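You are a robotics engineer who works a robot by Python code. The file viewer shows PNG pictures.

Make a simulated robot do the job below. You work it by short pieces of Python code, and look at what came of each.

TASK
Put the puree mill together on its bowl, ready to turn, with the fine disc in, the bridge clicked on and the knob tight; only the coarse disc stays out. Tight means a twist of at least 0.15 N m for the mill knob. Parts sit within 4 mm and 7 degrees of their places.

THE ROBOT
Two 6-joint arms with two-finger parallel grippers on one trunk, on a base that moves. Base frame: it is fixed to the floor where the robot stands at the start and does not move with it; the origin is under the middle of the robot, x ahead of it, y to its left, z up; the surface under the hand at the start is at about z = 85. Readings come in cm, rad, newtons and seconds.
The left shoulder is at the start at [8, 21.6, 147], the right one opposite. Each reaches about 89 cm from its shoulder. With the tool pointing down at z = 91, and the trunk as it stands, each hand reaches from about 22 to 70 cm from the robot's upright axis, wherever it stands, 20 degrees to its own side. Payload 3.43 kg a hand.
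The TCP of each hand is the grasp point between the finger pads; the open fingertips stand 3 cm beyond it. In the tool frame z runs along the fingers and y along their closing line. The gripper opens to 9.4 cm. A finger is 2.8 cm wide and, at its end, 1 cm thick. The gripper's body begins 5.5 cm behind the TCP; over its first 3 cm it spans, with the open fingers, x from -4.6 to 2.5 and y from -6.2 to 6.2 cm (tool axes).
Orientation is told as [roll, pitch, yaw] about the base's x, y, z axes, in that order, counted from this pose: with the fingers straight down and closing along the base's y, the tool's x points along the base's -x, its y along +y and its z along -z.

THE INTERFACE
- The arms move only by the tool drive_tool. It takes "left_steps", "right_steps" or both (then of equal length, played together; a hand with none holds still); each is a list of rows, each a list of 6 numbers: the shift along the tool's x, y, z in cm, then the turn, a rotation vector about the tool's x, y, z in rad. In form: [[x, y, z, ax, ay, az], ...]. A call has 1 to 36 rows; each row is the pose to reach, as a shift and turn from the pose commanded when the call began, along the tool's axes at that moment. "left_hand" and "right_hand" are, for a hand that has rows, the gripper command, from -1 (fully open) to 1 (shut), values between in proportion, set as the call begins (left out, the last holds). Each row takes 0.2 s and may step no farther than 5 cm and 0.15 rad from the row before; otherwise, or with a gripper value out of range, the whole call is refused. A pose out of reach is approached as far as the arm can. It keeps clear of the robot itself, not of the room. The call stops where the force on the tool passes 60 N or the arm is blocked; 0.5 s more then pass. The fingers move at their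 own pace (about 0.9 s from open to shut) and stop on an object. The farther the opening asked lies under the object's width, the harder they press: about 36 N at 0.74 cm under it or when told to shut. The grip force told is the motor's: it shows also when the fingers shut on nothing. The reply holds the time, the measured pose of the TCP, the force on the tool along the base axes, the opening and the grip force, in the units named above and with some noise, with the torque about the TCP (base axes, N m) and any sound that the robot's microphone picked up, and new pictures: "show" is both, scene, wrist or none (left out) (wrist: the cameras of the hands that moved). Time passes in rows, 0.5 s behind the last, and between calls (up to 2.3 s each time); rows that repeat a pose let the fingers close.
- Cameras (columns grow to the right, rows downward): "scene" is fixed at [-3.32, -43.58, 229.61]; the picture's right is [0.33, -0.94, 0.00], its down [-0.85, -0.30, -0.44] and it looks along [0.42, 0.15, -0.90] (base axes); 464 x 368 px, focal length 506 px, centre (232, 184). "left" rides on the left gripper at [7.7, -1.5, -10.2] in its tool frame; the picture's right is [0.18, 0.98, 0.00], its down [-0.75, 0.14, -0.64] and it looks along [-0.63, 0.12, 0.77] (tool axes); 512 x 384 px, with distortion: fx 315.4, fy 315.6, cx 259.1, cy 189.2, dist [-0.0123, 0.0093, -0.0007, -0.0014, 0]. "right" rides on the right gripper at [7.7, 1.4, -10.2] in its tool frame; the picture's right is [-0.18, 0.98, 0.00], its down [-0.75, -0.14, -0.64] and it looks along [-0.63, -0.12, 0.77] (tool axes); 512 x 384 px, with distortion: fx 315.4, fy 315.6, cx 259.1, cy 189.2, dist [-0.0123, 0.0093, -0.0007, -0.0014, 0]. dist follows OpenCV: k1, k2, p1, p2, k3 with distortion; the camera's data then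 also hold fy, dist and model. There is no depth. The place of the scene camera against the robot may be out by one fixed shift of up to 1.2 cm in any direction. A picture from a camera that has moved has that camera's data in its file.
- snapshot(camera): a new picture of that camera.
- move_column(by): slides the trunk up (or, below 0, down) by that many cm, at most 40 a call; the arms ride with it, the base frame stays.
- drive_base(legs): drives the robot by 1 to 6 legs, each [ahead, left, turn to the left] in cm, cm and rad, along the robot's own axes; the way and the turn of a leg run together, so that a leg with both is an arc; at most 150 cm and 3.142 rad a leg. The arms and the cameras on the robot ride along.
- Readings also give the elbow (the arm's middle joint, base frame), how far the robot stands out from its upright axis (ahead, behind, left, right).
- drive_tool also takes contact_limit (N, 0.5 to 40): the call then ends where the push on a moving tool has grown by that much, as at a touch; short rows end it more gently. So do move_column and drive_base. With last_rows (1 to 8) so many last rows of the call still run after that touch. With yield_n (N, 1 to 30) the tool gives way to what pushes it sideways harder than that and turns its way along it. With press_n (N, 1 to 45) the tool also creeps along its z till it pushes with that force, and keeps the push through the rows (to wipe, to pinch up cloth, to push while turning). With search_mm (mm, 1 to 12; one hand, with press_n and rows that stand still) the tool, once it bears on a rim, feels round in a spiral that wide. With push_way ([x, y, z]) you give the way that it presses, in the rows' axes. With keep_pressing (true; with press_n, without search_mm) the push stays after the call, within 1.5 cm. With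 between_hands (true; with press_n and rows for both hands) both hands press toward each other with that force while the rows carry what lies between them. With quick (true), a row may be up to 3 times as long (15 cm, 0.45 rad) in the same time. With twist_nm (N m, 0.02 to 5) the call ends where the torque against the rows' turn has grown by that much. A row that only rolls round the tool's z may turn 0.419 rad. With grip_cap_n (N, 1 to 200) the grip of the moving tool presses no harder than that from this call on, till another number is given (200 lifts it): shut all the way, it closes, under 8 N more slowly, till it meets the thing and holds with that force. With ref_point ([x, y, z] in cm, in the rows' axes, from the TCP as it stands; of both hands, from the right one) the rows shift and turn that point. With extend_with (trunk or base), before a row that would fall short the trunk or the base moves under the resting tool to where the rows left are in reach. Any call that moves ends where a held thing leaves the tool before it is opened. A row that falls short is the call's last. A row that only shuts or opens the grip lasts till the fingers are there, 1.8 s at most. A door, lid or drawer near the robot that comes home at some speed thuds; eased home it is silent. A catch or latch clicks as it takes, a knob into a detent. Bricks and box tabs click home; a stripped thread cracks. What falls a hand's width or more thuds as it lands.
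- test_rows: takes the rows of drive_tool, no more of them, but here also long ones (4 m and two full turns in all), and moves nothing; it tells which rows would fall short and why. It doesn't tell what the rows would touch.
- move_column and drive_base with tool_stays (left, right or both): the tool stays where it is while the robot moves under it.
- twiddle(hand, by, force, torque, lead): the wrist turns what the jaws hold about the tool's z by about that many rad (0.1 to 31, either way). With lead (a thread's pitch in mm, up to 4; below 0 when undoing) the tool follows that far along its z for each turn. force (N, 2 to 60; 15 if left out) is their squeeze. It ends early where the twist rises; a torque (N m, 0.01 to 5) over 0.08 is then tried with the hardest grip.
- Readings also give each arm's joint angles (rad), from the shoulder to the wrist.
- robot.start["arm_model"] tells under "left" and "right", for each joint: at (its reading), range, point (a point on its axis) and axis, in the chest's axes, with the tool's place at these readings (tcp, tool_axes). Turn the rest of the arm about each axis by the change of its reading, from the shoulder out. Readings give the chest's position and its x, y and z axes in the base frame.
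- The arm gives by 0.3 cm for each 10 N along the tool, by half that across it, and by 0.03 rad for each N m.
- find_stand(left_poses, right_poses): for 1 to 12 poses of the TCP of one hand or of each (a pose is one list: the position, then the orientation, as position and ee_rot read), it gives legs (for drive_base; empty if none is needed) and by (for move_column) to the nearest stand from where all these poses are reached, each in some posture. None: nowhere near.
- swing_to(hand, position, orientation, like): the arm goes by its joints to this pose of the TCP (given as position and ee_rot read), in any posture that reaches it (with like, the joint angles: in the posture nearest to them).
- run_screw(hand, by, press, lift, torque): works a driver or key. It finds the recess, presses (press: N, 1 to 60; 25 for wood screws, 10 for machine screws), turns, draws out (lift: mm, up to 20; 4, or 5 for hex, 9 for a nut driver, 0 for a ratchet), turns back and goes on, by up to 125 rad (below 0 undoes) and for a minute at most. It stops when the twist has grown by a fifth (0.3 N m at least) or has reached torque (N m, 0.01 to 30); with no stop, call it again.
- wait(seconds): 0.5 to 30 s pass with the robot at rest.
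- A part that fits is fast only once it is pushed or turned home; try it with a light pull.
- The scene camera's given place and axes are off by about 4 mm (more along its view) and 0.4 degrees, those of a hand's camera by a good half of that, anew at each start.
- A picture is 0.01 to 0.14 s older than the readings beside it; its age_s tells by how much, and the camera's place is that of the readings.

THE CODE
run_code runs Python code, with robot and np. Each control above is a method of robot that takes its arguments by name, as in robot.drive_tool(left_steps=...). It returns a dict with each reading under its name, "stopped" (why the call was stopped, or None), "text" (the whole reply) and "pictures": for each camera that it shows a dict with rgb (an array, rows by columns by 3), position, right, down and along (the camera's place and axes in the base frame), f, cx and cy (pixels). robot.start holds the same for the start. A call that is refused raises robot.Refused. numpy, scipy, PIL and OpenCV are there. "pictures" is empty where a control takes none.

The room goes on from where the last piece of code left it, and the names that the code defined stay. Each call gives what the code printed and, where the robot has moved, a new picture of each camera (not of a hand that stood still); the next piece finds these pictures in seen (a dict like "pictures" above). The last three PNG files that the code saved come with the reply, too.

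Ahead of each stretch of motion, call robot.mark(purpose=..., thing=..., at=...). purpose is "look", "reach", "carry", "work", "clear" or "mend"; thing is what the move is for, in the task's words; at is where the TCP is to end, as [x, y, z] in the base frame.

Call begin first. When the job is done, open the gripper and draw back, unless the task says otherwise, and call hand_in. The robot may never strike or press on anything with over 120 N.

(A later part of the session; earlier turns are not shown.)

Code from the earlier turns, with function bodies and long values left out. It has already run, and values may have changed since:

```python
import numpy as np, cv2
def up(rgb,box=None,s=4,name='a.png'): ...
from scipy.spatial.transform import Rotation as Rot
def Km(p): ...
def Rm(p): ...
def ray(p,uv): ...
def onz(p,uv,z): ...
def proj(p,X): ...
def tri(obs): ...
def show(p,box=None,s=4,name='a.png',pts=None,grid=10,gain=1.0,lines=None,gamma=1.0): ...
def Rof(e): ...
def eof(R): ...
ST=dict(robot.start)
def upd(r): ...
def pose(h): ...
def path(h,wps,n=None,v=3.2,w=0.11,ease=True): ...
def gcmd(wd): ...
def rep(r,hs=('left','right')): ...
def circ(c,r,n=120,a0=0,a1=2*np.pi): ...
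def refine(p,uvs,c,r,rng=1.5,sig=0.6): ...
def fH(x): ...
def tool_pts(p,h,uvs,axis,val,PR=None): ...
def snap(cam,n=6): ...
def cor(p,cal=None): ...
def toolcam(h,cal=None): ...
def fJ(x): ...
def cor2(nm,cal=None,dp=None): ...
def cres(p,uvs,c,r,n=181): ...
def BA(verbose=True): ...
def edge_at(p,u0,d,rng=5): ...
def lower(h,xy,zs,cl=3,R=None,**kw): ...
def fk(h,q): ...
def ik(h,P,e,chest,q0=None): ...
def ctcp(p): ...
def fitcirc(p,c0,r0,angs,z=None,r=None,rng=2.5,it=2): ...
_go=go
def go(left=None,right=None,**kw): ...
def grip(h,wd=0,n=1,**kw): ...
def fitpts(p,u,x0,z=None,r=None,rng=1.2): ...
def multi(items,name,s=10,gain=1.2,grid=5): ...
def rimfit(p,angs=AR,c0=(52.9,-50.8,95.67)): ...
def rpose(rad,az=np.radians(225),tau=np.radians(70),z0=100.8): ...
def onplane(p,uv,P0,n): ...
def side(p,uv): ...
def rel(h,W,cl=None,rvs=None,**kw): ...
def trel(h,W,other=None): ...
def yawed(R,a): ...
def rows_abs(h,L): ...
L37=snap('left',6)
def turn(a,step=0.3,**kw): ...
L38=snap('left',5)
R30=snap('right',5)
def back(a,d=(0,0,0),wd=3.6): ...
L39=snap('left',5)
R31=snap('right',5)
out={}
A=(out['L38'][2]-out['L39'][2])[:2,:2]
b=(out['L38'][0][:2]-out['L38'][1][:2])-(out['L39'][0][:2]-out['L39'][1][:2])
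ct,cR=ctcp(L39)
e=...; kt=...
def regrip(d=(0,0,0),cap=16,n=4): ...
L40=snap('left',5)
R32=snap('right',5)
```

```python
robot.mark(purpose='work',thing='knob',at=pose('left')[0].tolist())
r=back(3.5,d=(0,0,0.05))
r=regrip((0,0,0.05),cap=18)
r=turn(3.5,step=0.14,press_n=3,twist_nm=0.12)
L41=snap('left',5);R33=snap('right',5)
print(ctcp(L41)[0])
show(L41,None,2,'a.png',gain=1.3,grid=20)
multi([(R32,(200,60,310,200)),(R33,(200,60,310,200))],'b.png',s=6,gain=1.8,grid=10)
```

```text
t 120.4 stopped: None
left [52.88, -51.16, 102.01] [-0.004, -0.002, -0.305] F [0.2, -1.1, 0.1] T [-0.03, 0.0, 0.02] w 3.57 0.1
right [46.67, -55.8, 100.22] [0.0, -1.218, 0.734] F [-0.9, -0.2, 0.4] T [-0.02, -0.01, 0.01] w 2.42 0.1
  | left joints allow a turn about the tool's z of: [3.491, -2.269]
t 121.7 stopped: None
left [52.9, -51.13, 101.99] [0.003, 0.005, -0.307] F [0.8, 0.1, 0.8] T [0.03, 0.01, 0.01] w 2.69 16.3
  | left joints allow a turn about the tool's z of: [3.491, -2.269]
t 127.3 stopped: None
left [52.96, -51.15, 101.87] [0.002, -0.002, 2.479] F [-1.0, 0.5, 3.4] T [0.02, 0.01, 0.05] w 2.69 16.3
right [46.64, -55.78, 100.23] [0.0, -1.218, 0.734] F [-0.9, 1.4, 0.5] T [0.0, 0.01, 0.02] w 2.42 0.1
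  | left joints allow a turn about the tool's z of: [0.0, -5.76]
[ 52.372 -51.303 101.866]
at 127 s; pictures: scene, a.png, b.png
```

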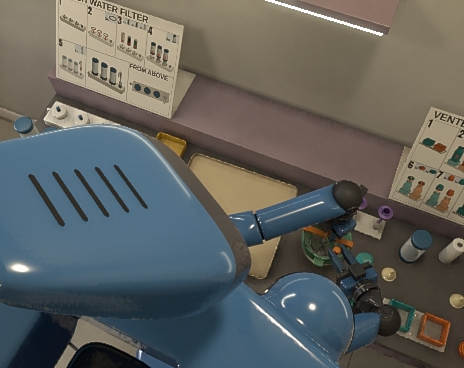

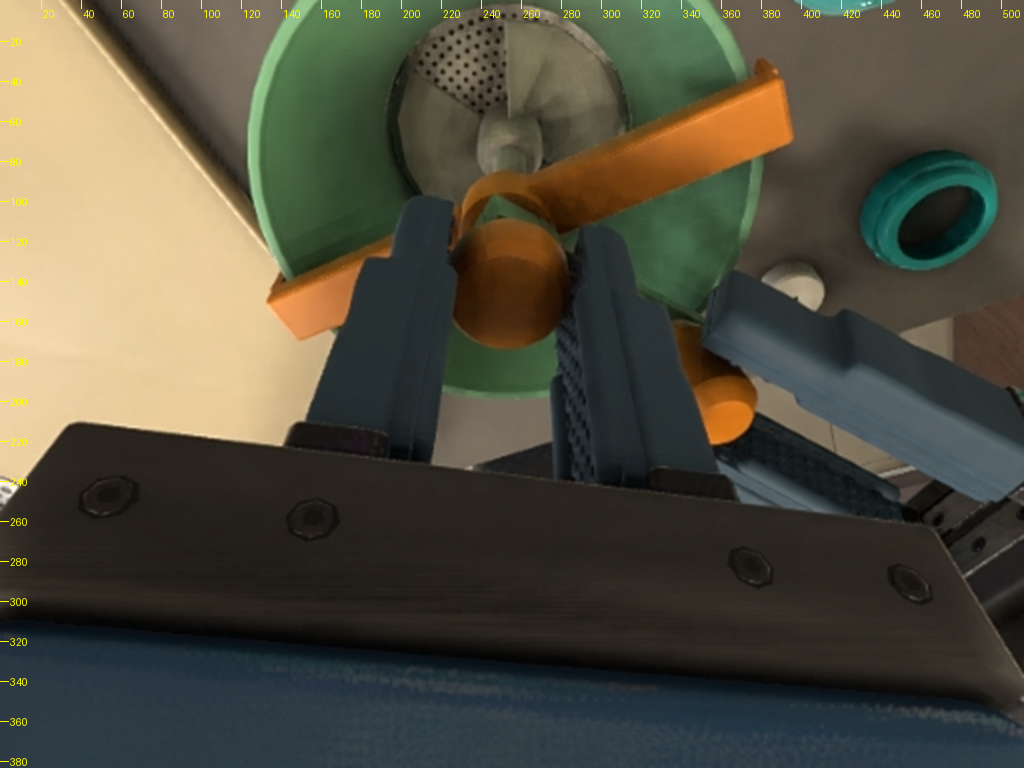

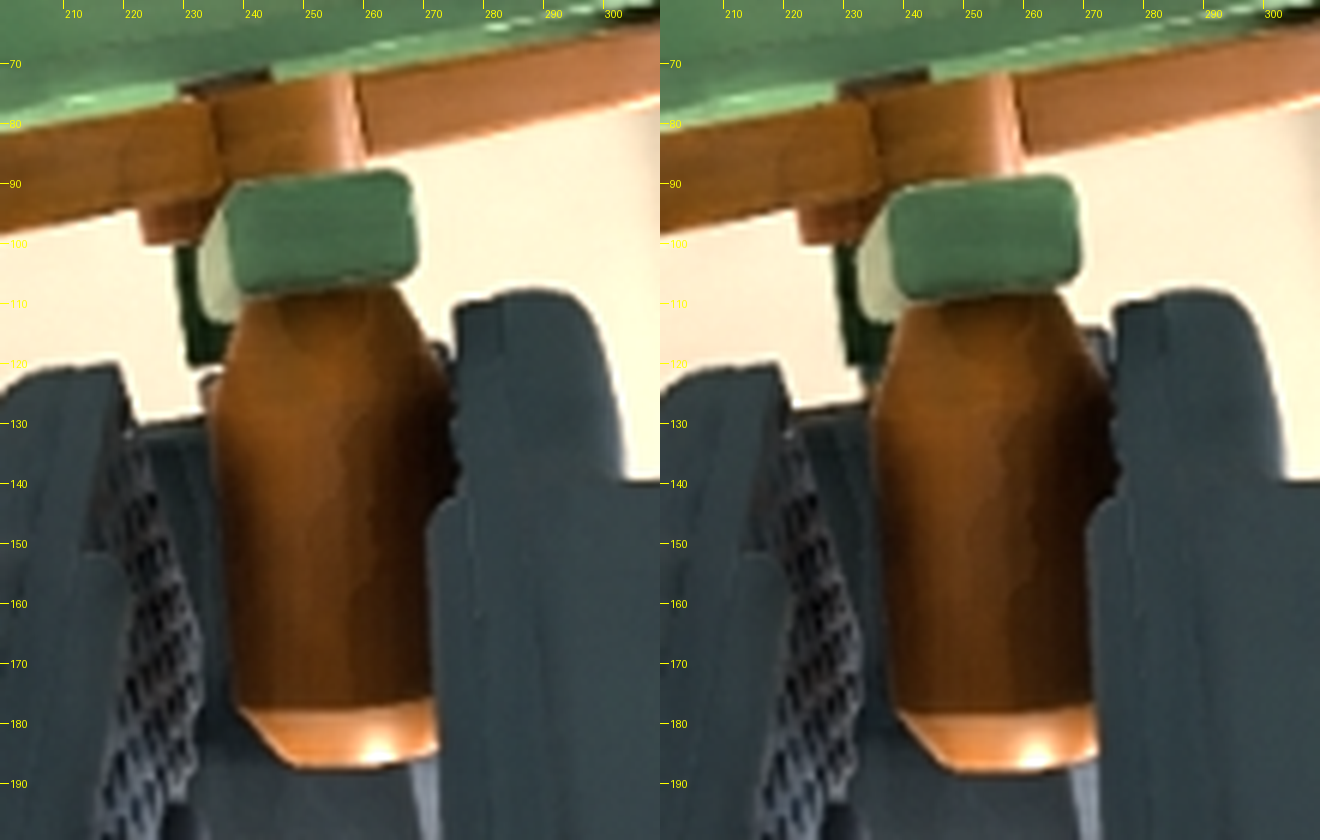

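```python
robot.mark(purpose='work',thing='knob',at=pose('left')[0].tolist())
r=back(3.5,d=(0,0,0.05))
r=regrip((0,0,0.05),cap=24)
r=turn(3.5,step=0.11,press_n=3,twist_nm=0.14)
L42=snap('left',5);R34=snap('right',5)
print(ctcp(L42)[0])
show(L42,None,2,'a.png',gain=1.3,grid=20)
multi([(R33,(200,60,310,200)),(R34,(200,60,310,200))],'b.png',s=6,gain=1.8,grid=10)
```

```text
t 130.4 stopped: None
left [52.95, -51.25, 101.83] [0.002, 0.003, -0.297] F [0.6, 0.7, -0.6] T [-0.05, -0.01, -0.01] w 3.59 0.1
right [46.67, -55.8, 100.21] [0.002, -1.218, 0.734] F [-0.3, 0.1, 0.1] T [0.01, 0.01, -0.02] w 2.42 0.1
  | left joints allow a turn about the tool's z of: [3.491, -2.269]
t 131.9 stopped: None
left [53.0, -51.27, 101.84] [0.003, 0.006, -0.305] F [0.4, 0.4, 1.4] T [0.01, 0.0, 0.02] w 2.66 20.4
  | left joints allow a turn about the tool's z of: [3.491, -2.269]
t 138.8 stopped: None
left [52.9, -51.14, 101.65] [0.002, -0.002, 2.479] F [-0.5, 0.3, 2.7] T [0.04, -0.01, 0.03] w 2.66 20.8
right [46.65, -55.78, 100.23] [0.0, -1.218, 0.734] F [0.2, 0.7, 0.5] T [0.04, 0.0, 0.0] w 2.42 0.2
  | left joints allow a turn about the tool's z of: [0.0, -5.76]
[ 52.542 -51.242 101.652]
at 139 s; pictures: scene, a.png, b.png
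```

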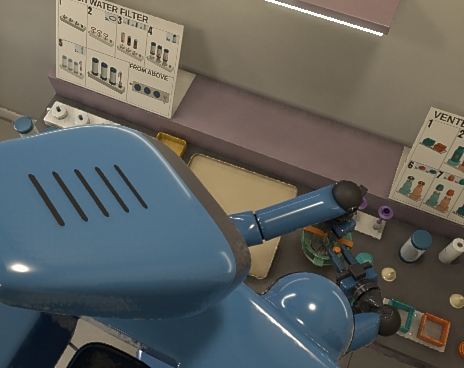

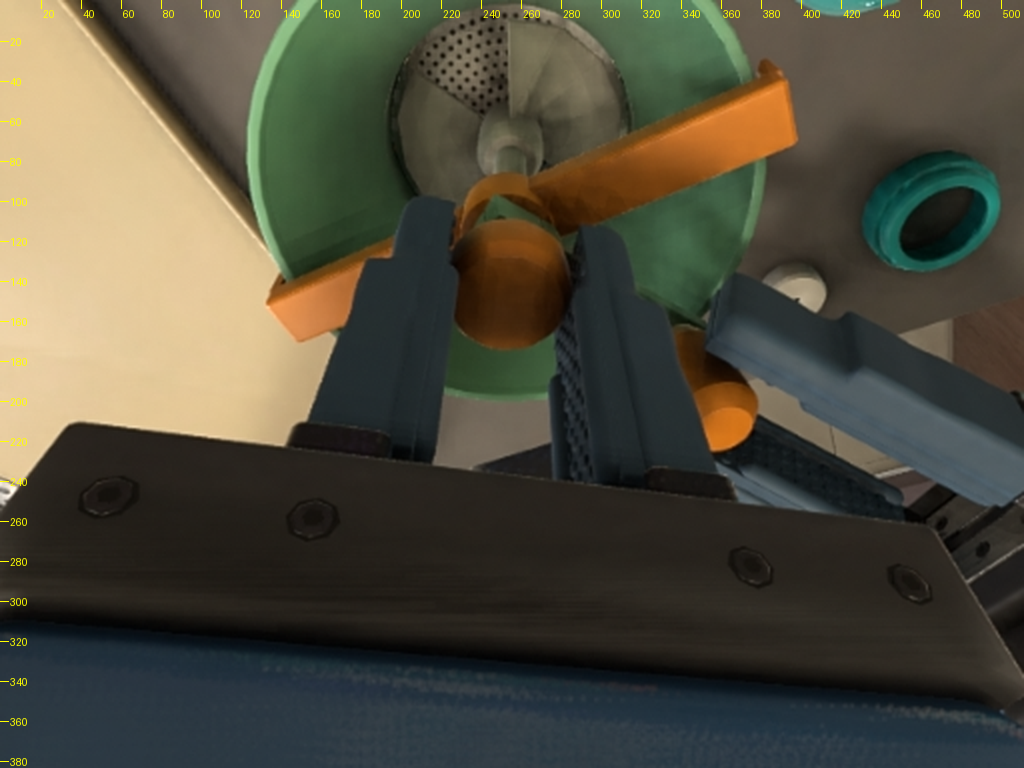

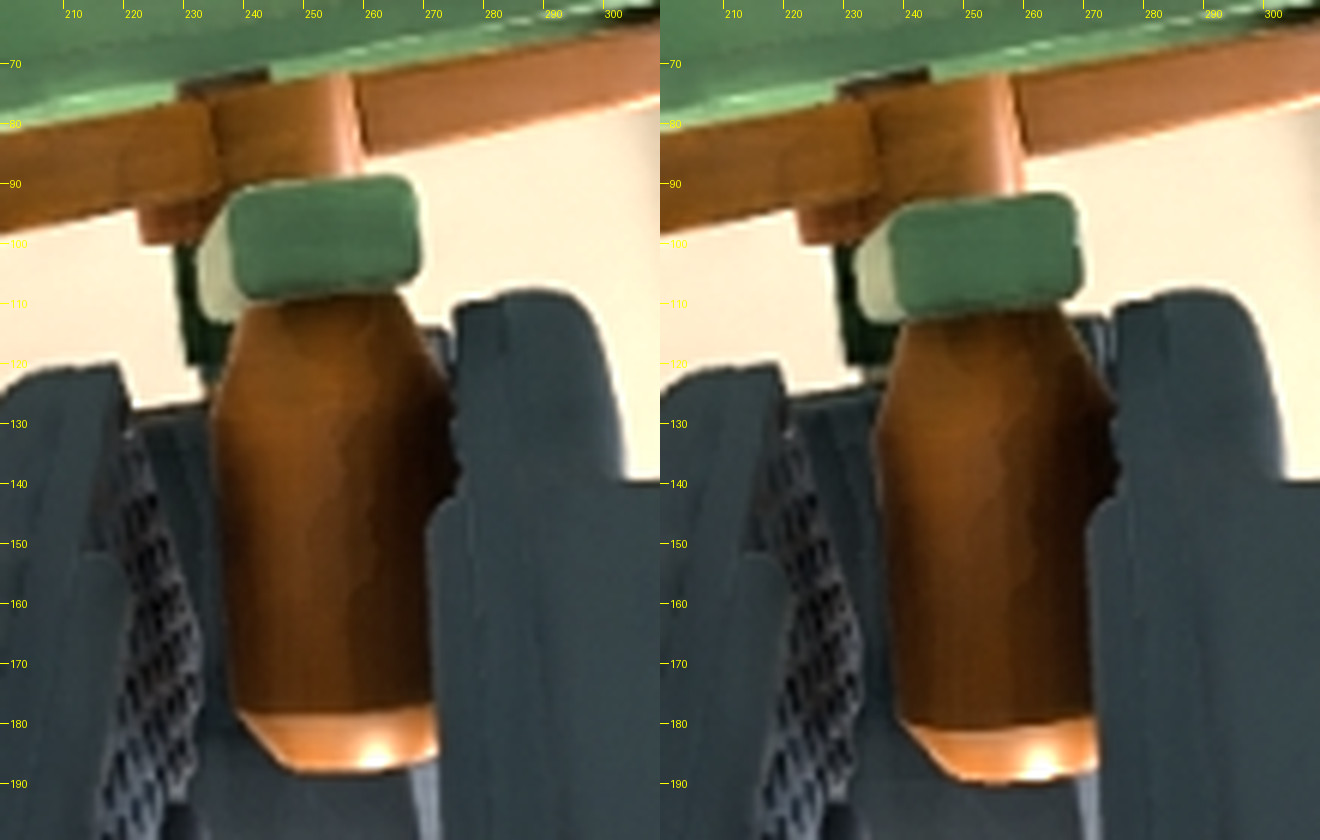

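```python
robot.mark(purpose='work',thing='knob',at=pose('left')[0].tolist())
r=back(3.5,d=(0,0,0.08))
R35=snap('right',4)
r=regrip((0,0,0.02),cap=24)
r=turn(3.5,step=0.11,press_n=3,twist_nm=0.14)
L43=snap('left',5);R36=snap('right',5)
print(ctcp(L43)[0])
show(L43,None,2,'a.png',gain=1.3,grid=20)
multi([(R35,(200,60,310,200)),(R36,(200,60,310,200))],'b.png',s=6,gain=1.8,grid=10)
```

```text
t 141.9 stopped: None
left [52.89, -51.25, 101.6] [-0.002, 0.005, -0.303] F [-0.2, -0.1, 0.6] T [-0.02, 0.03, 0.01] w 3.53 0.0
right [46.67, -55.8, 100.21] [0.0, -1.218, 0.734] F [0.5, 0.1, -0.8] T [0.05, 0.01, 0.01] w 2.42 0.1
  | left joints allow a turn about the tool's z of: [3.491, -2.269]
t 143.7 stopped: None
left [52.85, -51.25, 101.61] [-0.001, 0.005, -0.301] F [0.3, 1.1, 0.3] T [0.04, 0.04, 0.02] w 2.66 21.2
  | left joints allow a turn about the tool's z of: [3.491, -2.269]
t 150.8 stopped: None
left [52.95, -51.27, 101.62] [-0.002, -0.002, 2.478] F [-0.2, 0.8, 2.1] T [0.08, 0.04, 0.03] w 2.66 21.2
right [46.65, -55.79, 100.23] [0.0, -1.218, 0.734] F [0.0, -0.7, 0.7] T [0.02, -0.03, -0.01] w 2.42 0.1
  | left joints allow a turn about the tool's z of: [0.0, -5.76]
[ 52.529 -51.23  101.676]
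at 151 s; pictures: scene, a.png, b.png
```

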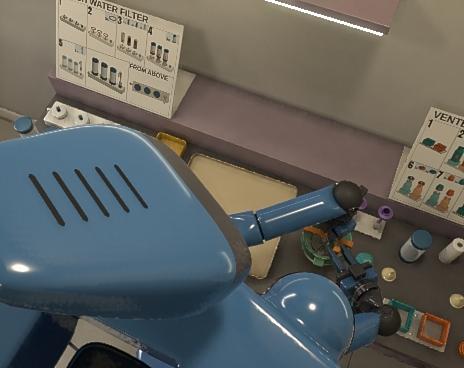

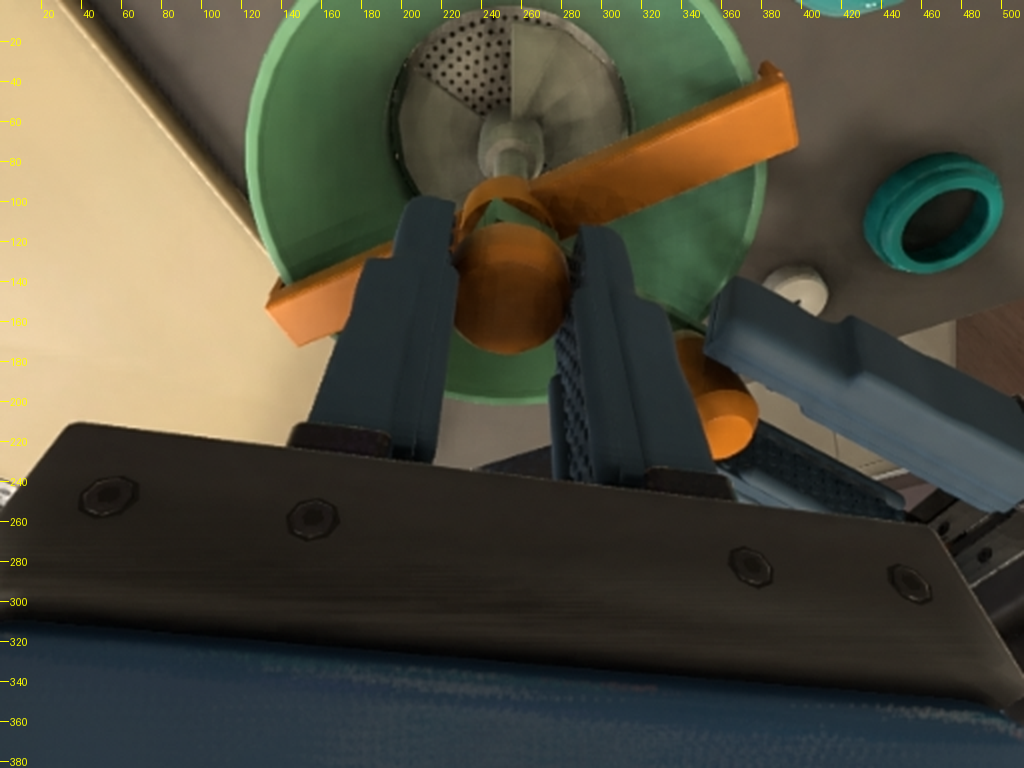

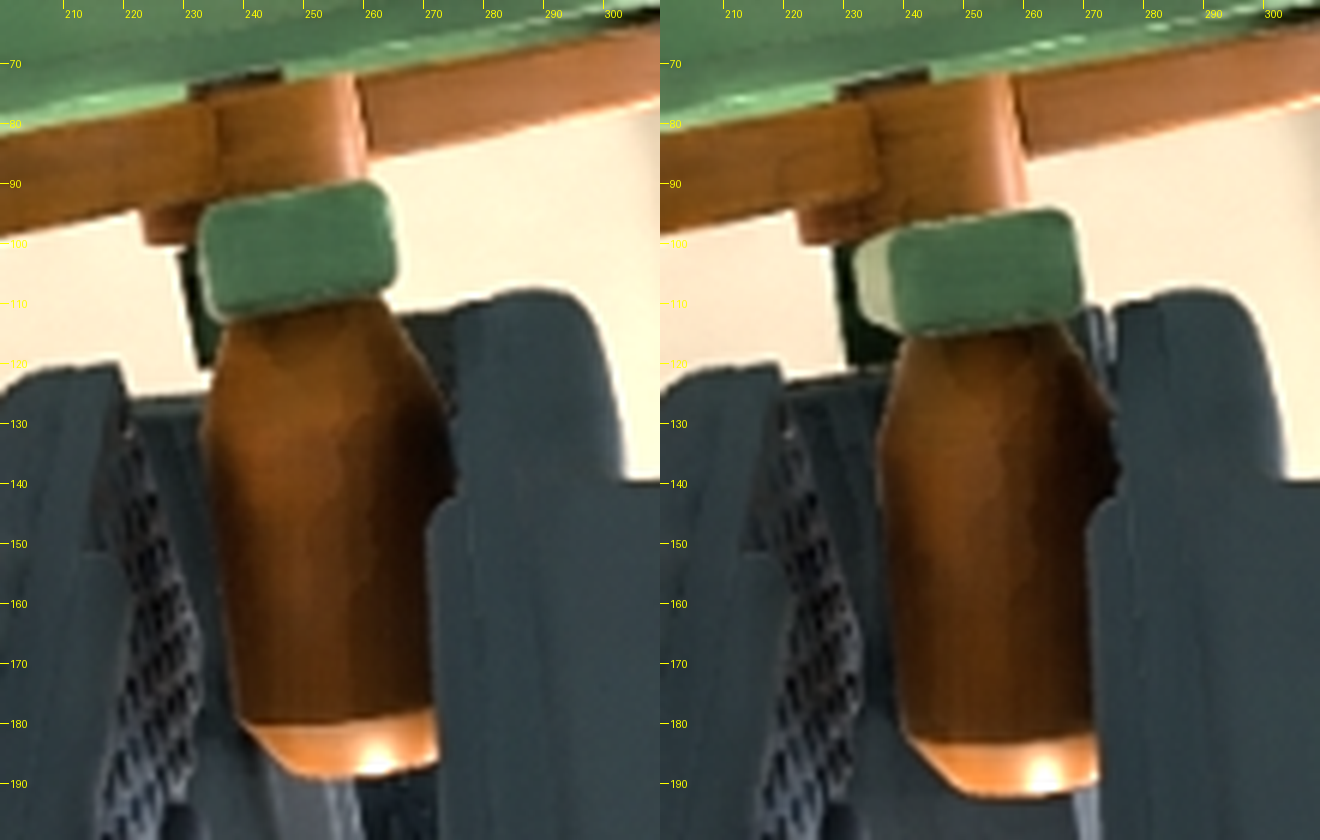

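```python
robot.mark(purpose='work',thing='knob',at=pose('left')[0].tolist())
shots=[R36]
for k in range(2):
    r=back(3.5,d=(0,0,0.16 if k==0 else 0.1))
    r=regrip((0,0,0.0),cap=24)
    r=turn(3.5,step=0.14,press_n=2.5,twist_nm=0.14)
    shots.append(snap('right',4))
    if r['stopped']: break
L44=snap('left',5)
show(L44,None,2,'a.png',gain=1.3,grid=20)
multi([(s_,(205,60,295,200)) for s_ in shots],'b.png',s=5,gain=1.8,grid=10)
```

```text
t 154.1 stopped: None
left [52.85, -51.26, 101.5] [-0.003, -0.001, -0.306] F [0.1, -0.4, 0.3] T [-0.05, -0.03, 0.01] w 3.64 0.2
right [46.67, -55.81, 100.21] [0.002, -1.218, 0.734] F [-0.1, -0.2, 0.5] T [-0.03, -0.01, 0.0] w 2.42 0.0
  | left joints allow a turn about the tool's z of: [3.491, -2.269]
t 155.6 stopped: None
left [52.88, -51.11, 101.72] [-0.006, 0.001, -0.303] F [0.2, 0.3, 0.3] T [0.03, 0.01, 0.0] w 2.69 21.0
  | left joints allow a turn about the tool's z of: [3.491, -2.269]
t 161.1 stopped: None
left [52.87, -51.17, 101.57] [0.0, -0.006, 2.475] F [-1.5, 2.0, 1.3] T [0.15, -0.04, 0.04] w 2.69 20.9
right [46.66, -55.78, 100.22] [0.0, -1.218, 0.734] F [0.8, -0.1, 1.1] T [-0.01, -0.01, 0.03] w 2.42 0.4
  | left joints allow a turn about the tool's z of: [0.0, -5.76]
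t 164.3 stopped: None
left [52.87, -51.14, 101.59] [0.001, 0.001, -0.303] F [-0.3, -0.2, 0.0] T [0.02, 0.0, -0.01] w 3.63 0.2
right [46.67, -55.81, 100.21] [0.002, -1.218, 0.734] F [0.0, 0.8, 0.0] T [0.02, -0.04, 0.03] w 2.42 0.0
  | left joints allow a turn about the tool's z of: [3.491, -2.269]
t 165.8 stopped: None
left [52.91, -51.07, 101.7] [0.003, 0.003, -0.302] F [0.6, -0.4, 0.3] T [-0.02, -0.01, 0.01] w 2.63 21.4
  | left joints allow a turn about the tool's z of: [3.491, -2.269]
t 171.2 stopped: None
left [52.88, -51.02, 101.65] [-0.002, -0.001, 2.476] F [-0.2, -0.3, 3.2] T [-0.04, 0.02, 0.04] w 2.63 21.2
right [46.64, -55.77, 100.23] [0.001, -1.219, 0.735] F [0.4, 0.8, -0.1] T [0.02, 0.0, 0.01] w 2.42 0.1
  | left joints allow a turn about the tool's z of: [0.0, -5.76]
at 171 s; pictures: scene, a.png, b.png
```

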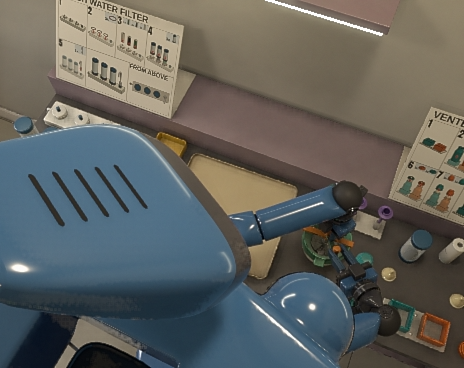

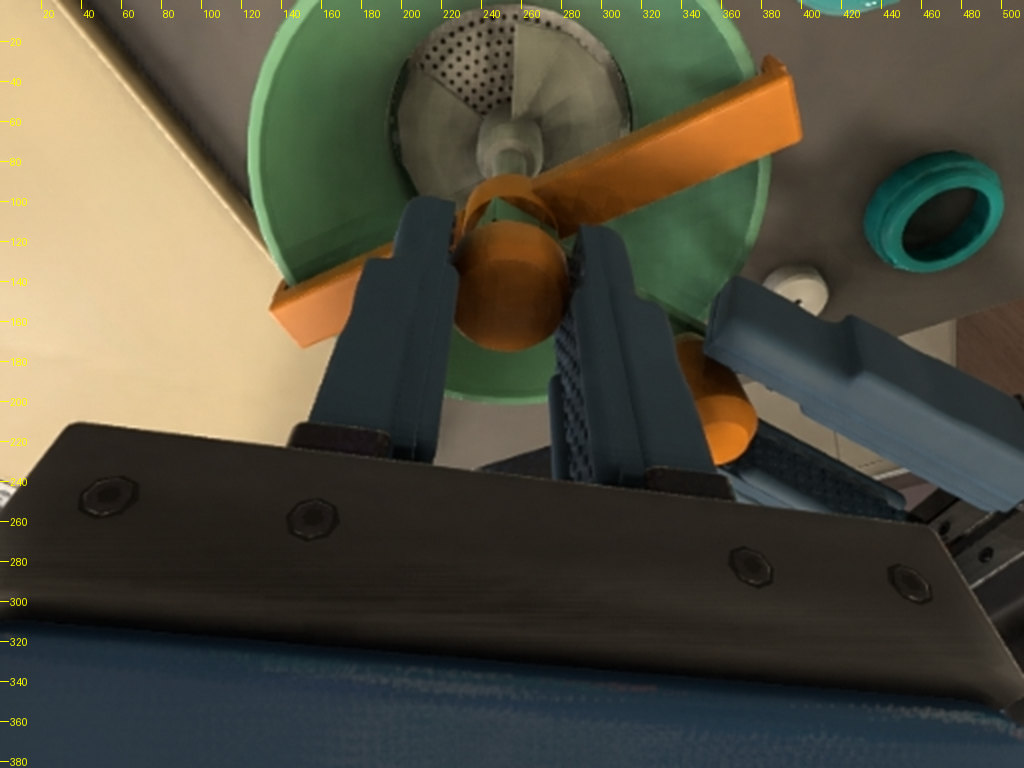

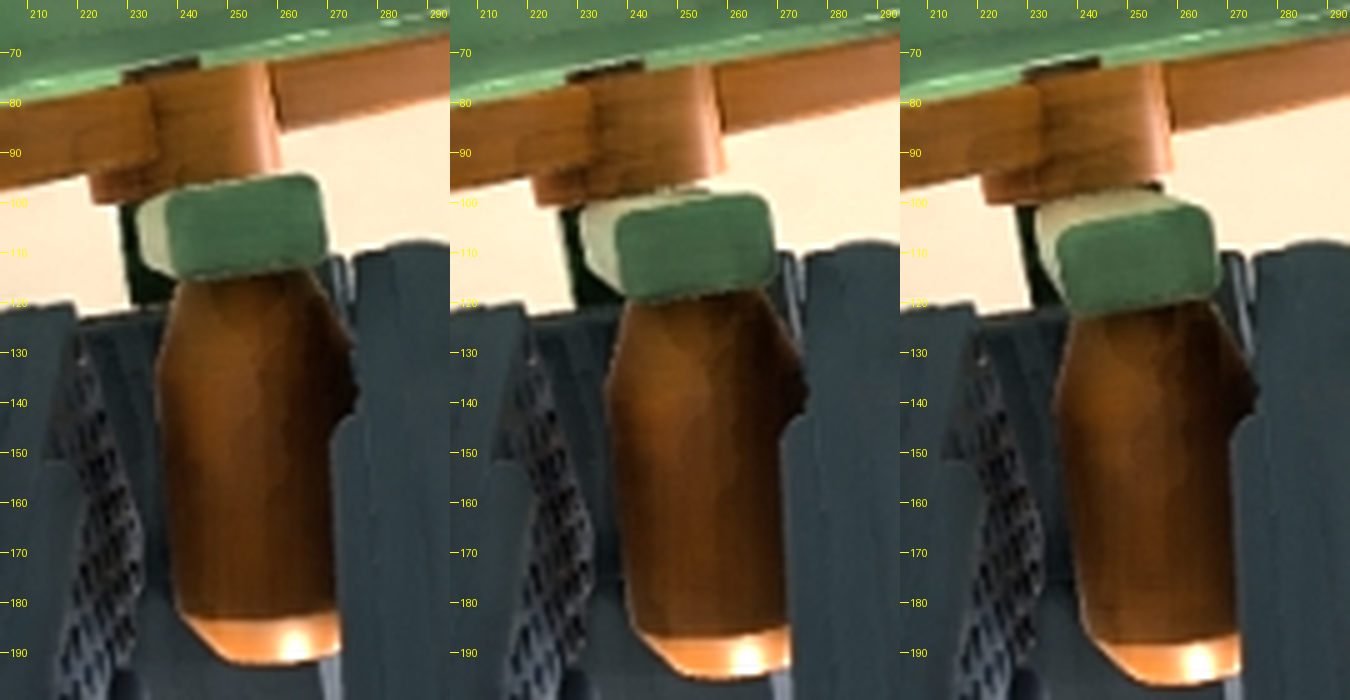

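```python
robot.mark(purpose='work',thing='knob',at=pose('left')[0].tolist())
shots=[shots[-1]]
for k in range(2):
    r=back(3.5,d=(0,0,0.08))
    r=regrip((0,0,0.0),cap=26)
    r=turn(3.5,step=0.12,press_n=2.5,twist_nm=0.14)
    shots.append(snap('right',4))
    if r['stopped']: break
L45=snap('left',5)
show(L45,None,2,'a.png',gain=1.3,grid=20)
multi([(s_,(205,60,295,200)) for s_ in shots],'b.png',s=5,gain=1.8,grid=10)
```

```text
t 174.1 stopped: None
left [53.03, -51.03, 101.59] [0.003, 0.002, -0.305] F [-0.2, -0.1, 0.6] T [0.0, -0.03, 0.02] w 3.66 0.0
right [46.67, -55.81, 100.21] [0.002, -1.218, 0.733] F [-0.5, -0.5, 0.1] T [0.01, -0.03, 0.03] w 2.42 0.1
  | left joints allow a turn about the tool's z of: [3.491, -2.269]
t 175.7 stopped: None
left [53.0, -51.08, 101.61] [0.003, 0.003, -0.305] F [-1.0, -0.4, 1.5] T [0.04, 0.03, 0.0] w 2.65 21.0
  | left joints allow a turn about the tool's z of: [3.491, -2.269]
t 184.5 stopped: stopped in row 30 (left hand): the torque grew by the amount asked; the commanded pose is now the measured one
left [52.87, -51.09, 101.52] [0.003, 0.001, 2.558] F [-0.1, -0.1, 1.6] T [-0.02, -0.01, -0.01] w 2.65 21.8
right [46.65, -55.78, 100.21] [-0.002, -1.219, 0.737] F [0.2, 0.5, 0.3] T [0.02, 0.01, 0.0] w 2.42 0.0
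  | left joints allow a turn about the tool's z of: [0.175, -5.76]
  | stopped in row 30 (left hand): the torque grew by the amount asked; the commanded pose is now the measured one
at 184 s; pictures: scene, left, a.png, b.png
```

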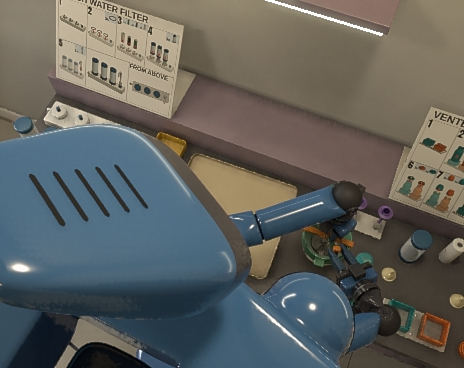

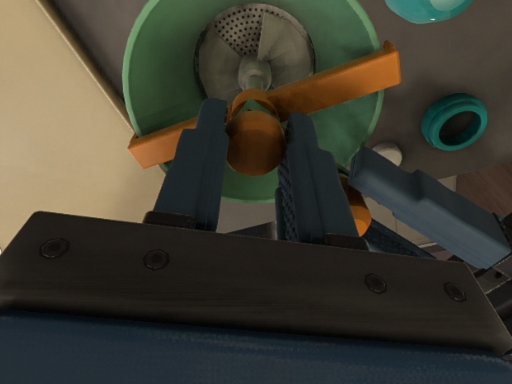

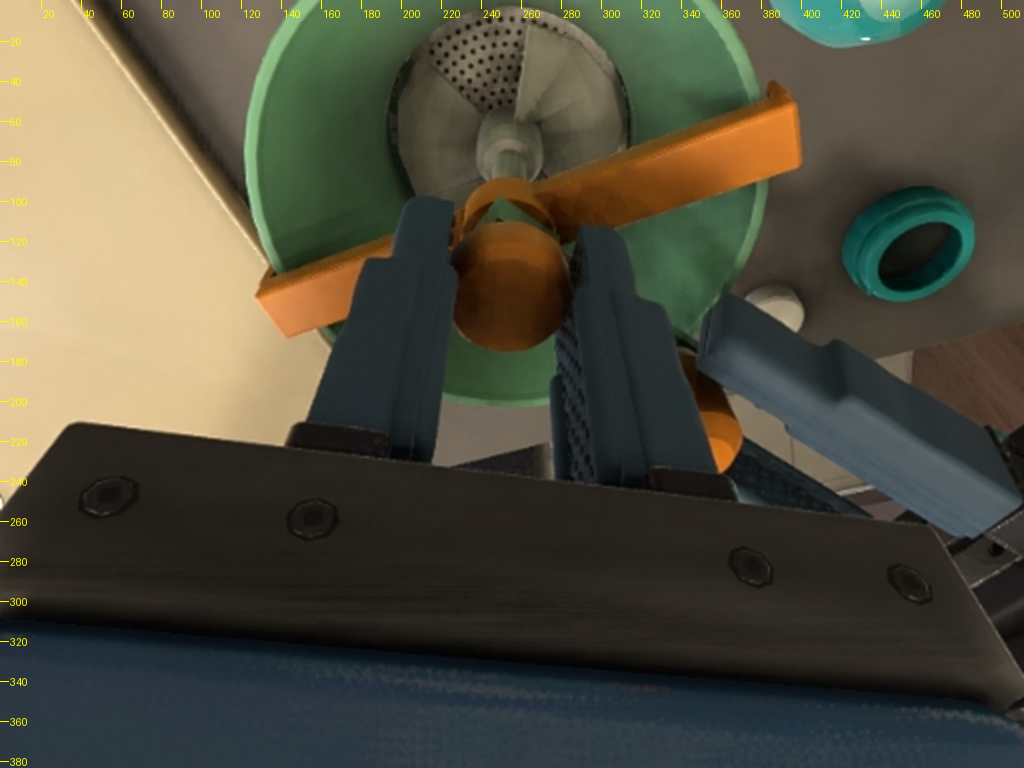

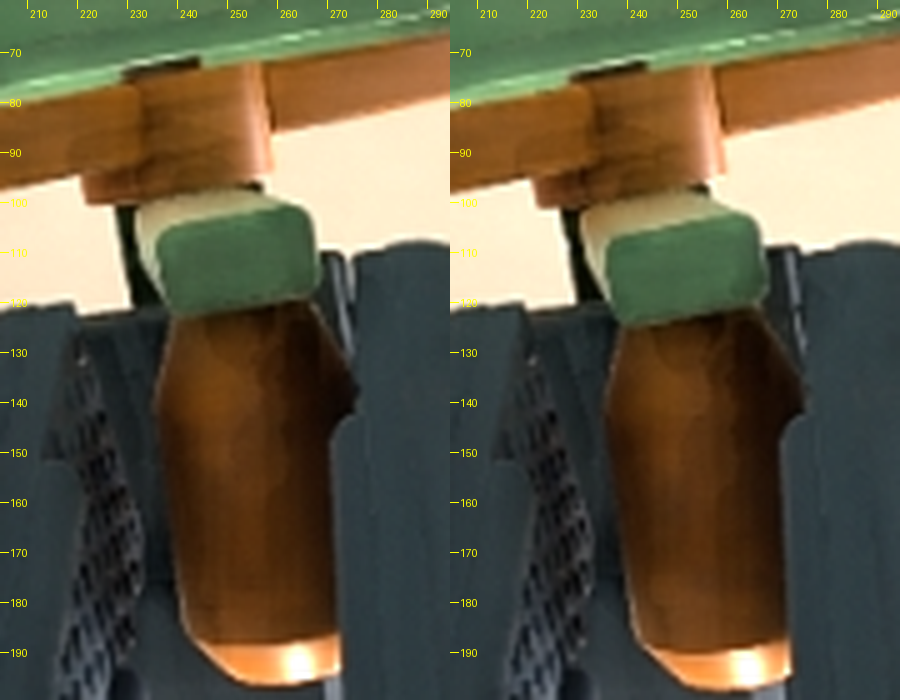

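```python
robot.mark(purpose='work',thing='knob',at=(pose('left')[0]+[0,0,0.28]).tolist())
r=back(1.4,d=(0,0,0.28))
R37=snap('right',4);L46=snap('left',4)
r=regrip((0,0,0.0),cap=32)
y0=pose('left')[1]
r=turn(1.4,step=0.04,twist_nm=0.25)
print('turned',Rot.from_matrix(y0.T@pose('left')[1]).as_rotvec())
R38=snap('right',4);L47=snap('left',4)
multi([(L46,(120,0,390,240)),(L47,(120,0,390,240))],'a.png',s=2.6,gain=1.3,grid=20)
multi([(s_,(205,60,295,200)) for s_ in (R37,R38)],'b.png',s=6,gain=1.8,grid=10)
```

```text
t 186.0 stopped: None
left [52.77, -51.23, 101.83] [0.002, -0.005, -2.322] F [-0.3, -0.5, 0.4] T [0.0, -0.01, -0.01] w 3.56 0.2
right [46.65, -55.76, 100.19] [0.0, -1.219, 0.732] F [0.7, -0.7, -1.1] T [-0.01, -0.01, 0.01] w 2.42 0.1
  | left joints allow a turn about the tool's z of: [1.571, -4.363]
t 187.6 stopped: None
left [52.92, -51.25, 101.85] [0.002, -0.005, -2.322] F [-0.6, -0.6, 1.2] T [-0.01, -0.01, -0.02] w 2.55 31.4
  | left joints allow a turn about the tool's z of: [1.571, -4.363]
t 195.0 stopped: stopped in row 31 (left hand): the torque grew by the amount asked; the commanded pose is now the measured one
left [52.97, -51.29, 101.86] [0.0, -0.006, 2.792] F [-1.0, 0.7, 2.0] T [0.02, 0.02, -0.01] w 2.55 31.0
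right [46.52, -55.66, 100.31] [-0.002, -1.219, 0.734] F [1.6, 0.7, 0.3] T [0.01, 0.0, 0.06] w 2.42 0.2
  | left joints allow a turn about the tool's z of: [0.349, -5.411]
  | stopped in row 31 (left hand): the torque grew by the amount asked; the commanded pose is now the measured one
turned [ 0.008 -0.002  1.169]
at 195 s; pictures: scene, left, a.png, b.png
```

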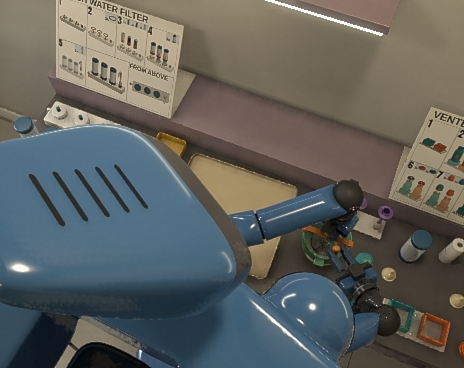

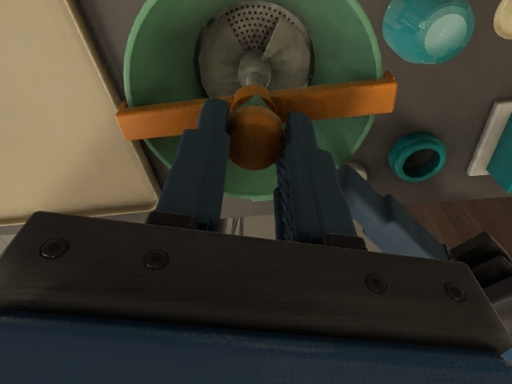

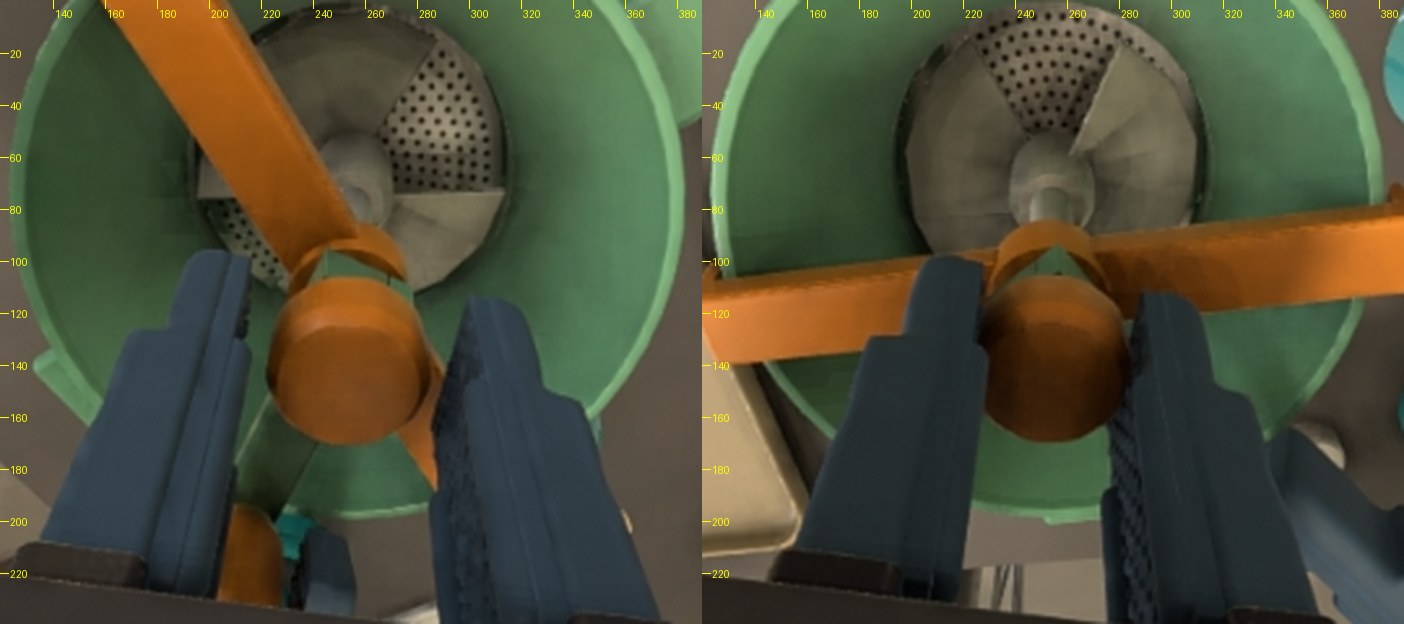

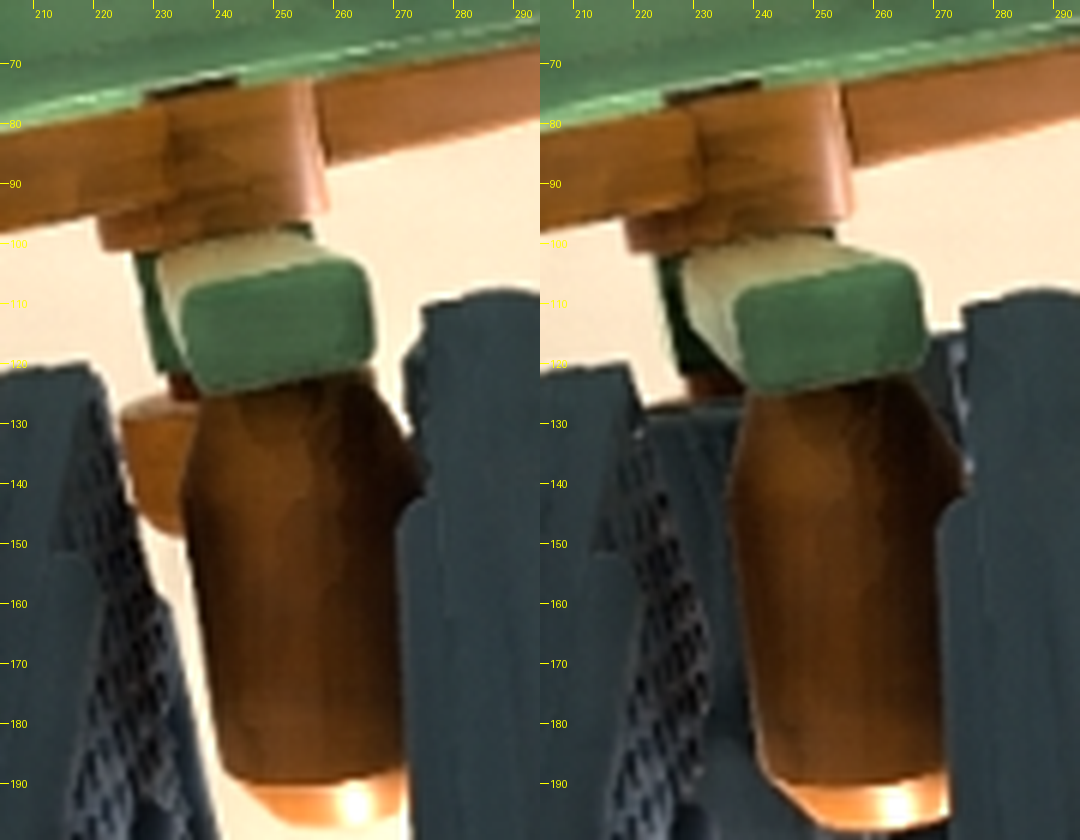

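```python
pl,Rl=pose('left');pr,Rr=pose('right');ch=np.array(ST['chest position'])
robot.mark(purpose='clear',thing='knob',at=[pl[0],pl[1],107])
r=go(left=[(pl+[0,0,5.3],Rl)],right=[(pr-5.5*Rr[:,2],Rr)],lw=5.0,rw=5.5,hold=2,v=2.4,grip_cap_n=200)
L48=snap('left',5)
pl,Rl=pose('left')
for e_,P_ in (([0,-0.55,0.72],[38.5,-64,102]),([0,-0.6,0.65],[38,-63,101])):
    t=_go(left=[([52,-36,106],[0,0,-1.9])],right=[(P_,e_)],w=0.14,test=True)
show(L48,(100,0,410,200),4,'a.png',gain=1.3,grid=20)
```

```text
t 196.9 stopped: None
left [53.0, -51.27, 107.23] [0.001, -0.005, 2.792] F [0.0, 0.0, -0.3] T [0.0, 0.0, -0.02] w 4.98 0.0
right [42.89, -59.15, 101.98] [-0.002, -1.219, 0.735] F [0.0, -1.5, 0.4] T [0.01, 0.0, 0.0] w 5.48 0.0
  | left joints allow a turn about the tool's z of: [0.349, -5.411]
  | right joints allow a turn about the tool's z of: [4.538, -1.396]
14 rows: left hand would fall short: row 9, 10, 11, 12, 13, 14 (row 9: joint 5 at its end (1 is at the shoulder); short by 1.4 cm and 0.14 rad; no clear posture reaches the last pose from here; it does with the base 0.0 cm ahead and 10.0 to the left; it does with the tool turned by [0.122, -0.227, 0.0] rad about the base axes; with extend_with the robot looks for a place from which the rows are in reach)
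14 rows: left hand would fall short: row 9, 10, 11, 12, 13, 14 (row 9: joint 5 at its end (1 is at the shoulder); short by 1.4 cm and 0.14 rad; no clear posture reaches the last pose from here; it does with the base 0.0 cm ahead and 10.0 to the left; it does with the tool turned by [0.122, -0.227, 0.0] rad about the base axes; with extend_with the robot looks for a place from which the rows are in reach)
at 197 s; pictures: scene, right, left, a.png
```

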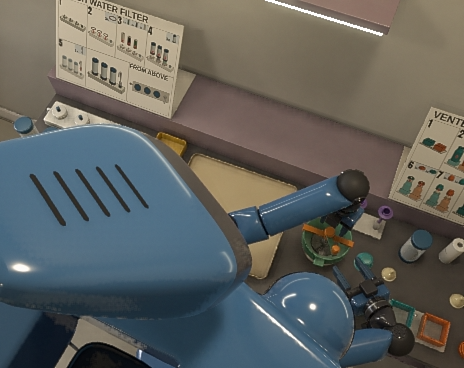

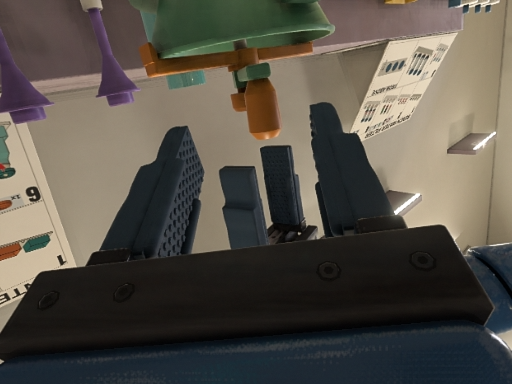

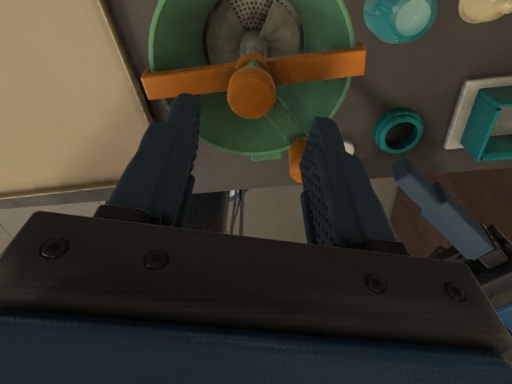

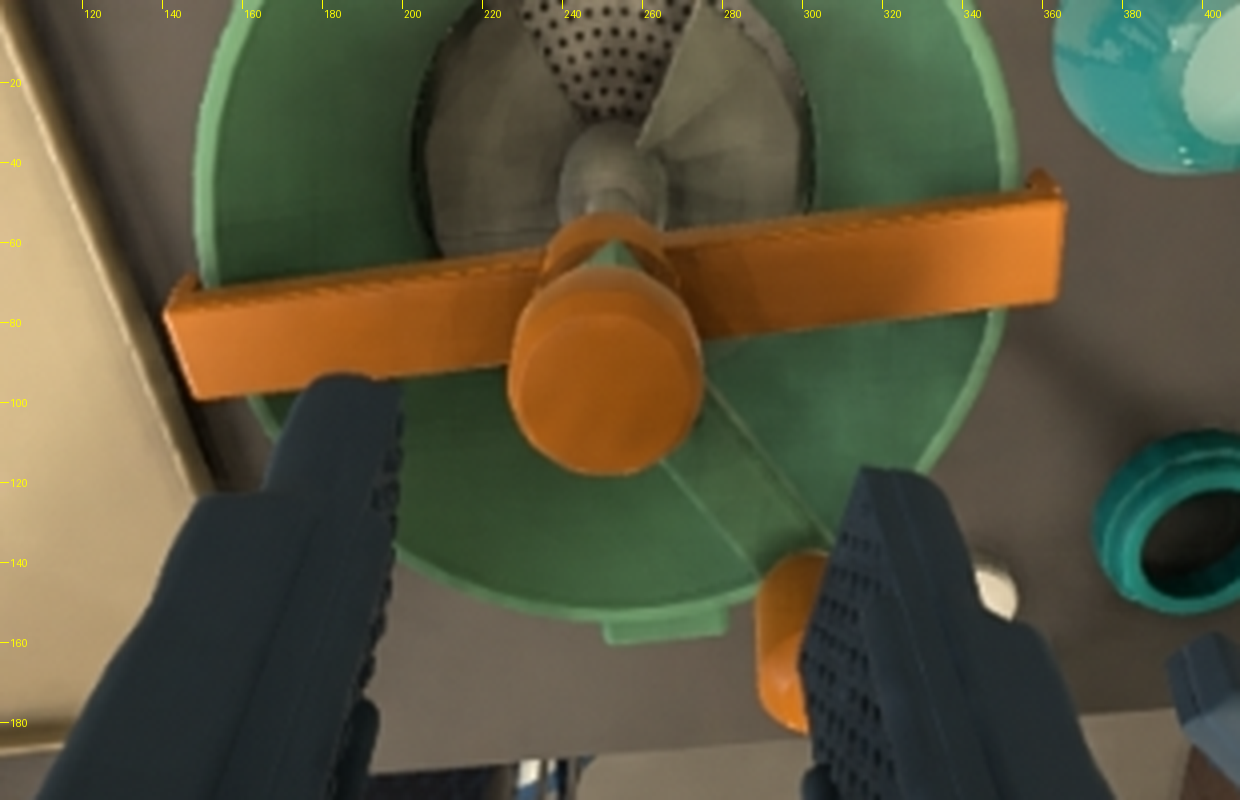

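```python
WL=[([55,-42,106],[0,0,-2.6]),([57,-32,103],[0,0,-1.8])];WR=[([38.5,-64,102],[0,-0.55,0.72])]
robot.mark(purpose='clear',thing='puree mill',at=[57,-32,103])
r=go(left=WL,right=WR,w=0.135,lw=9.4,rw=9.4)
L49=snap('left',8);R39=snap('right',8);S9=snap('scene',8)
show(L49,(150,90,370,250),6,'a.png',gain=1.2,grid=10)
show(R39,(190,70,370,250),6,'b.png',gain=1.3,grid=10)
show(S9,(285,195,365,275),12,'c.png',grid=5)
```

```text
t 200.6 stopped: None
left [57.16, -31.95, 102.92] [-0.002, -0.001, -1.802] F [-0.6, 0.9, 0.6] T [0.01, -0.01, 0.0] w 9.38 0.0
right [38.17, -63.8, 102.07] [-0.002, -0.549, 0.724] F [0.1, -0.1, 0.1] T [-0.01, -0.02, 0.0] w 9.38 0.1
  | left joints allow a turn about the tool's z of: [1.745, -4.189]
  | right joints allow a turn about the tool's z of: [4.363, -1.396]
at 201 s; pictures: scene, right, left, a.png, b.png, c.png
```

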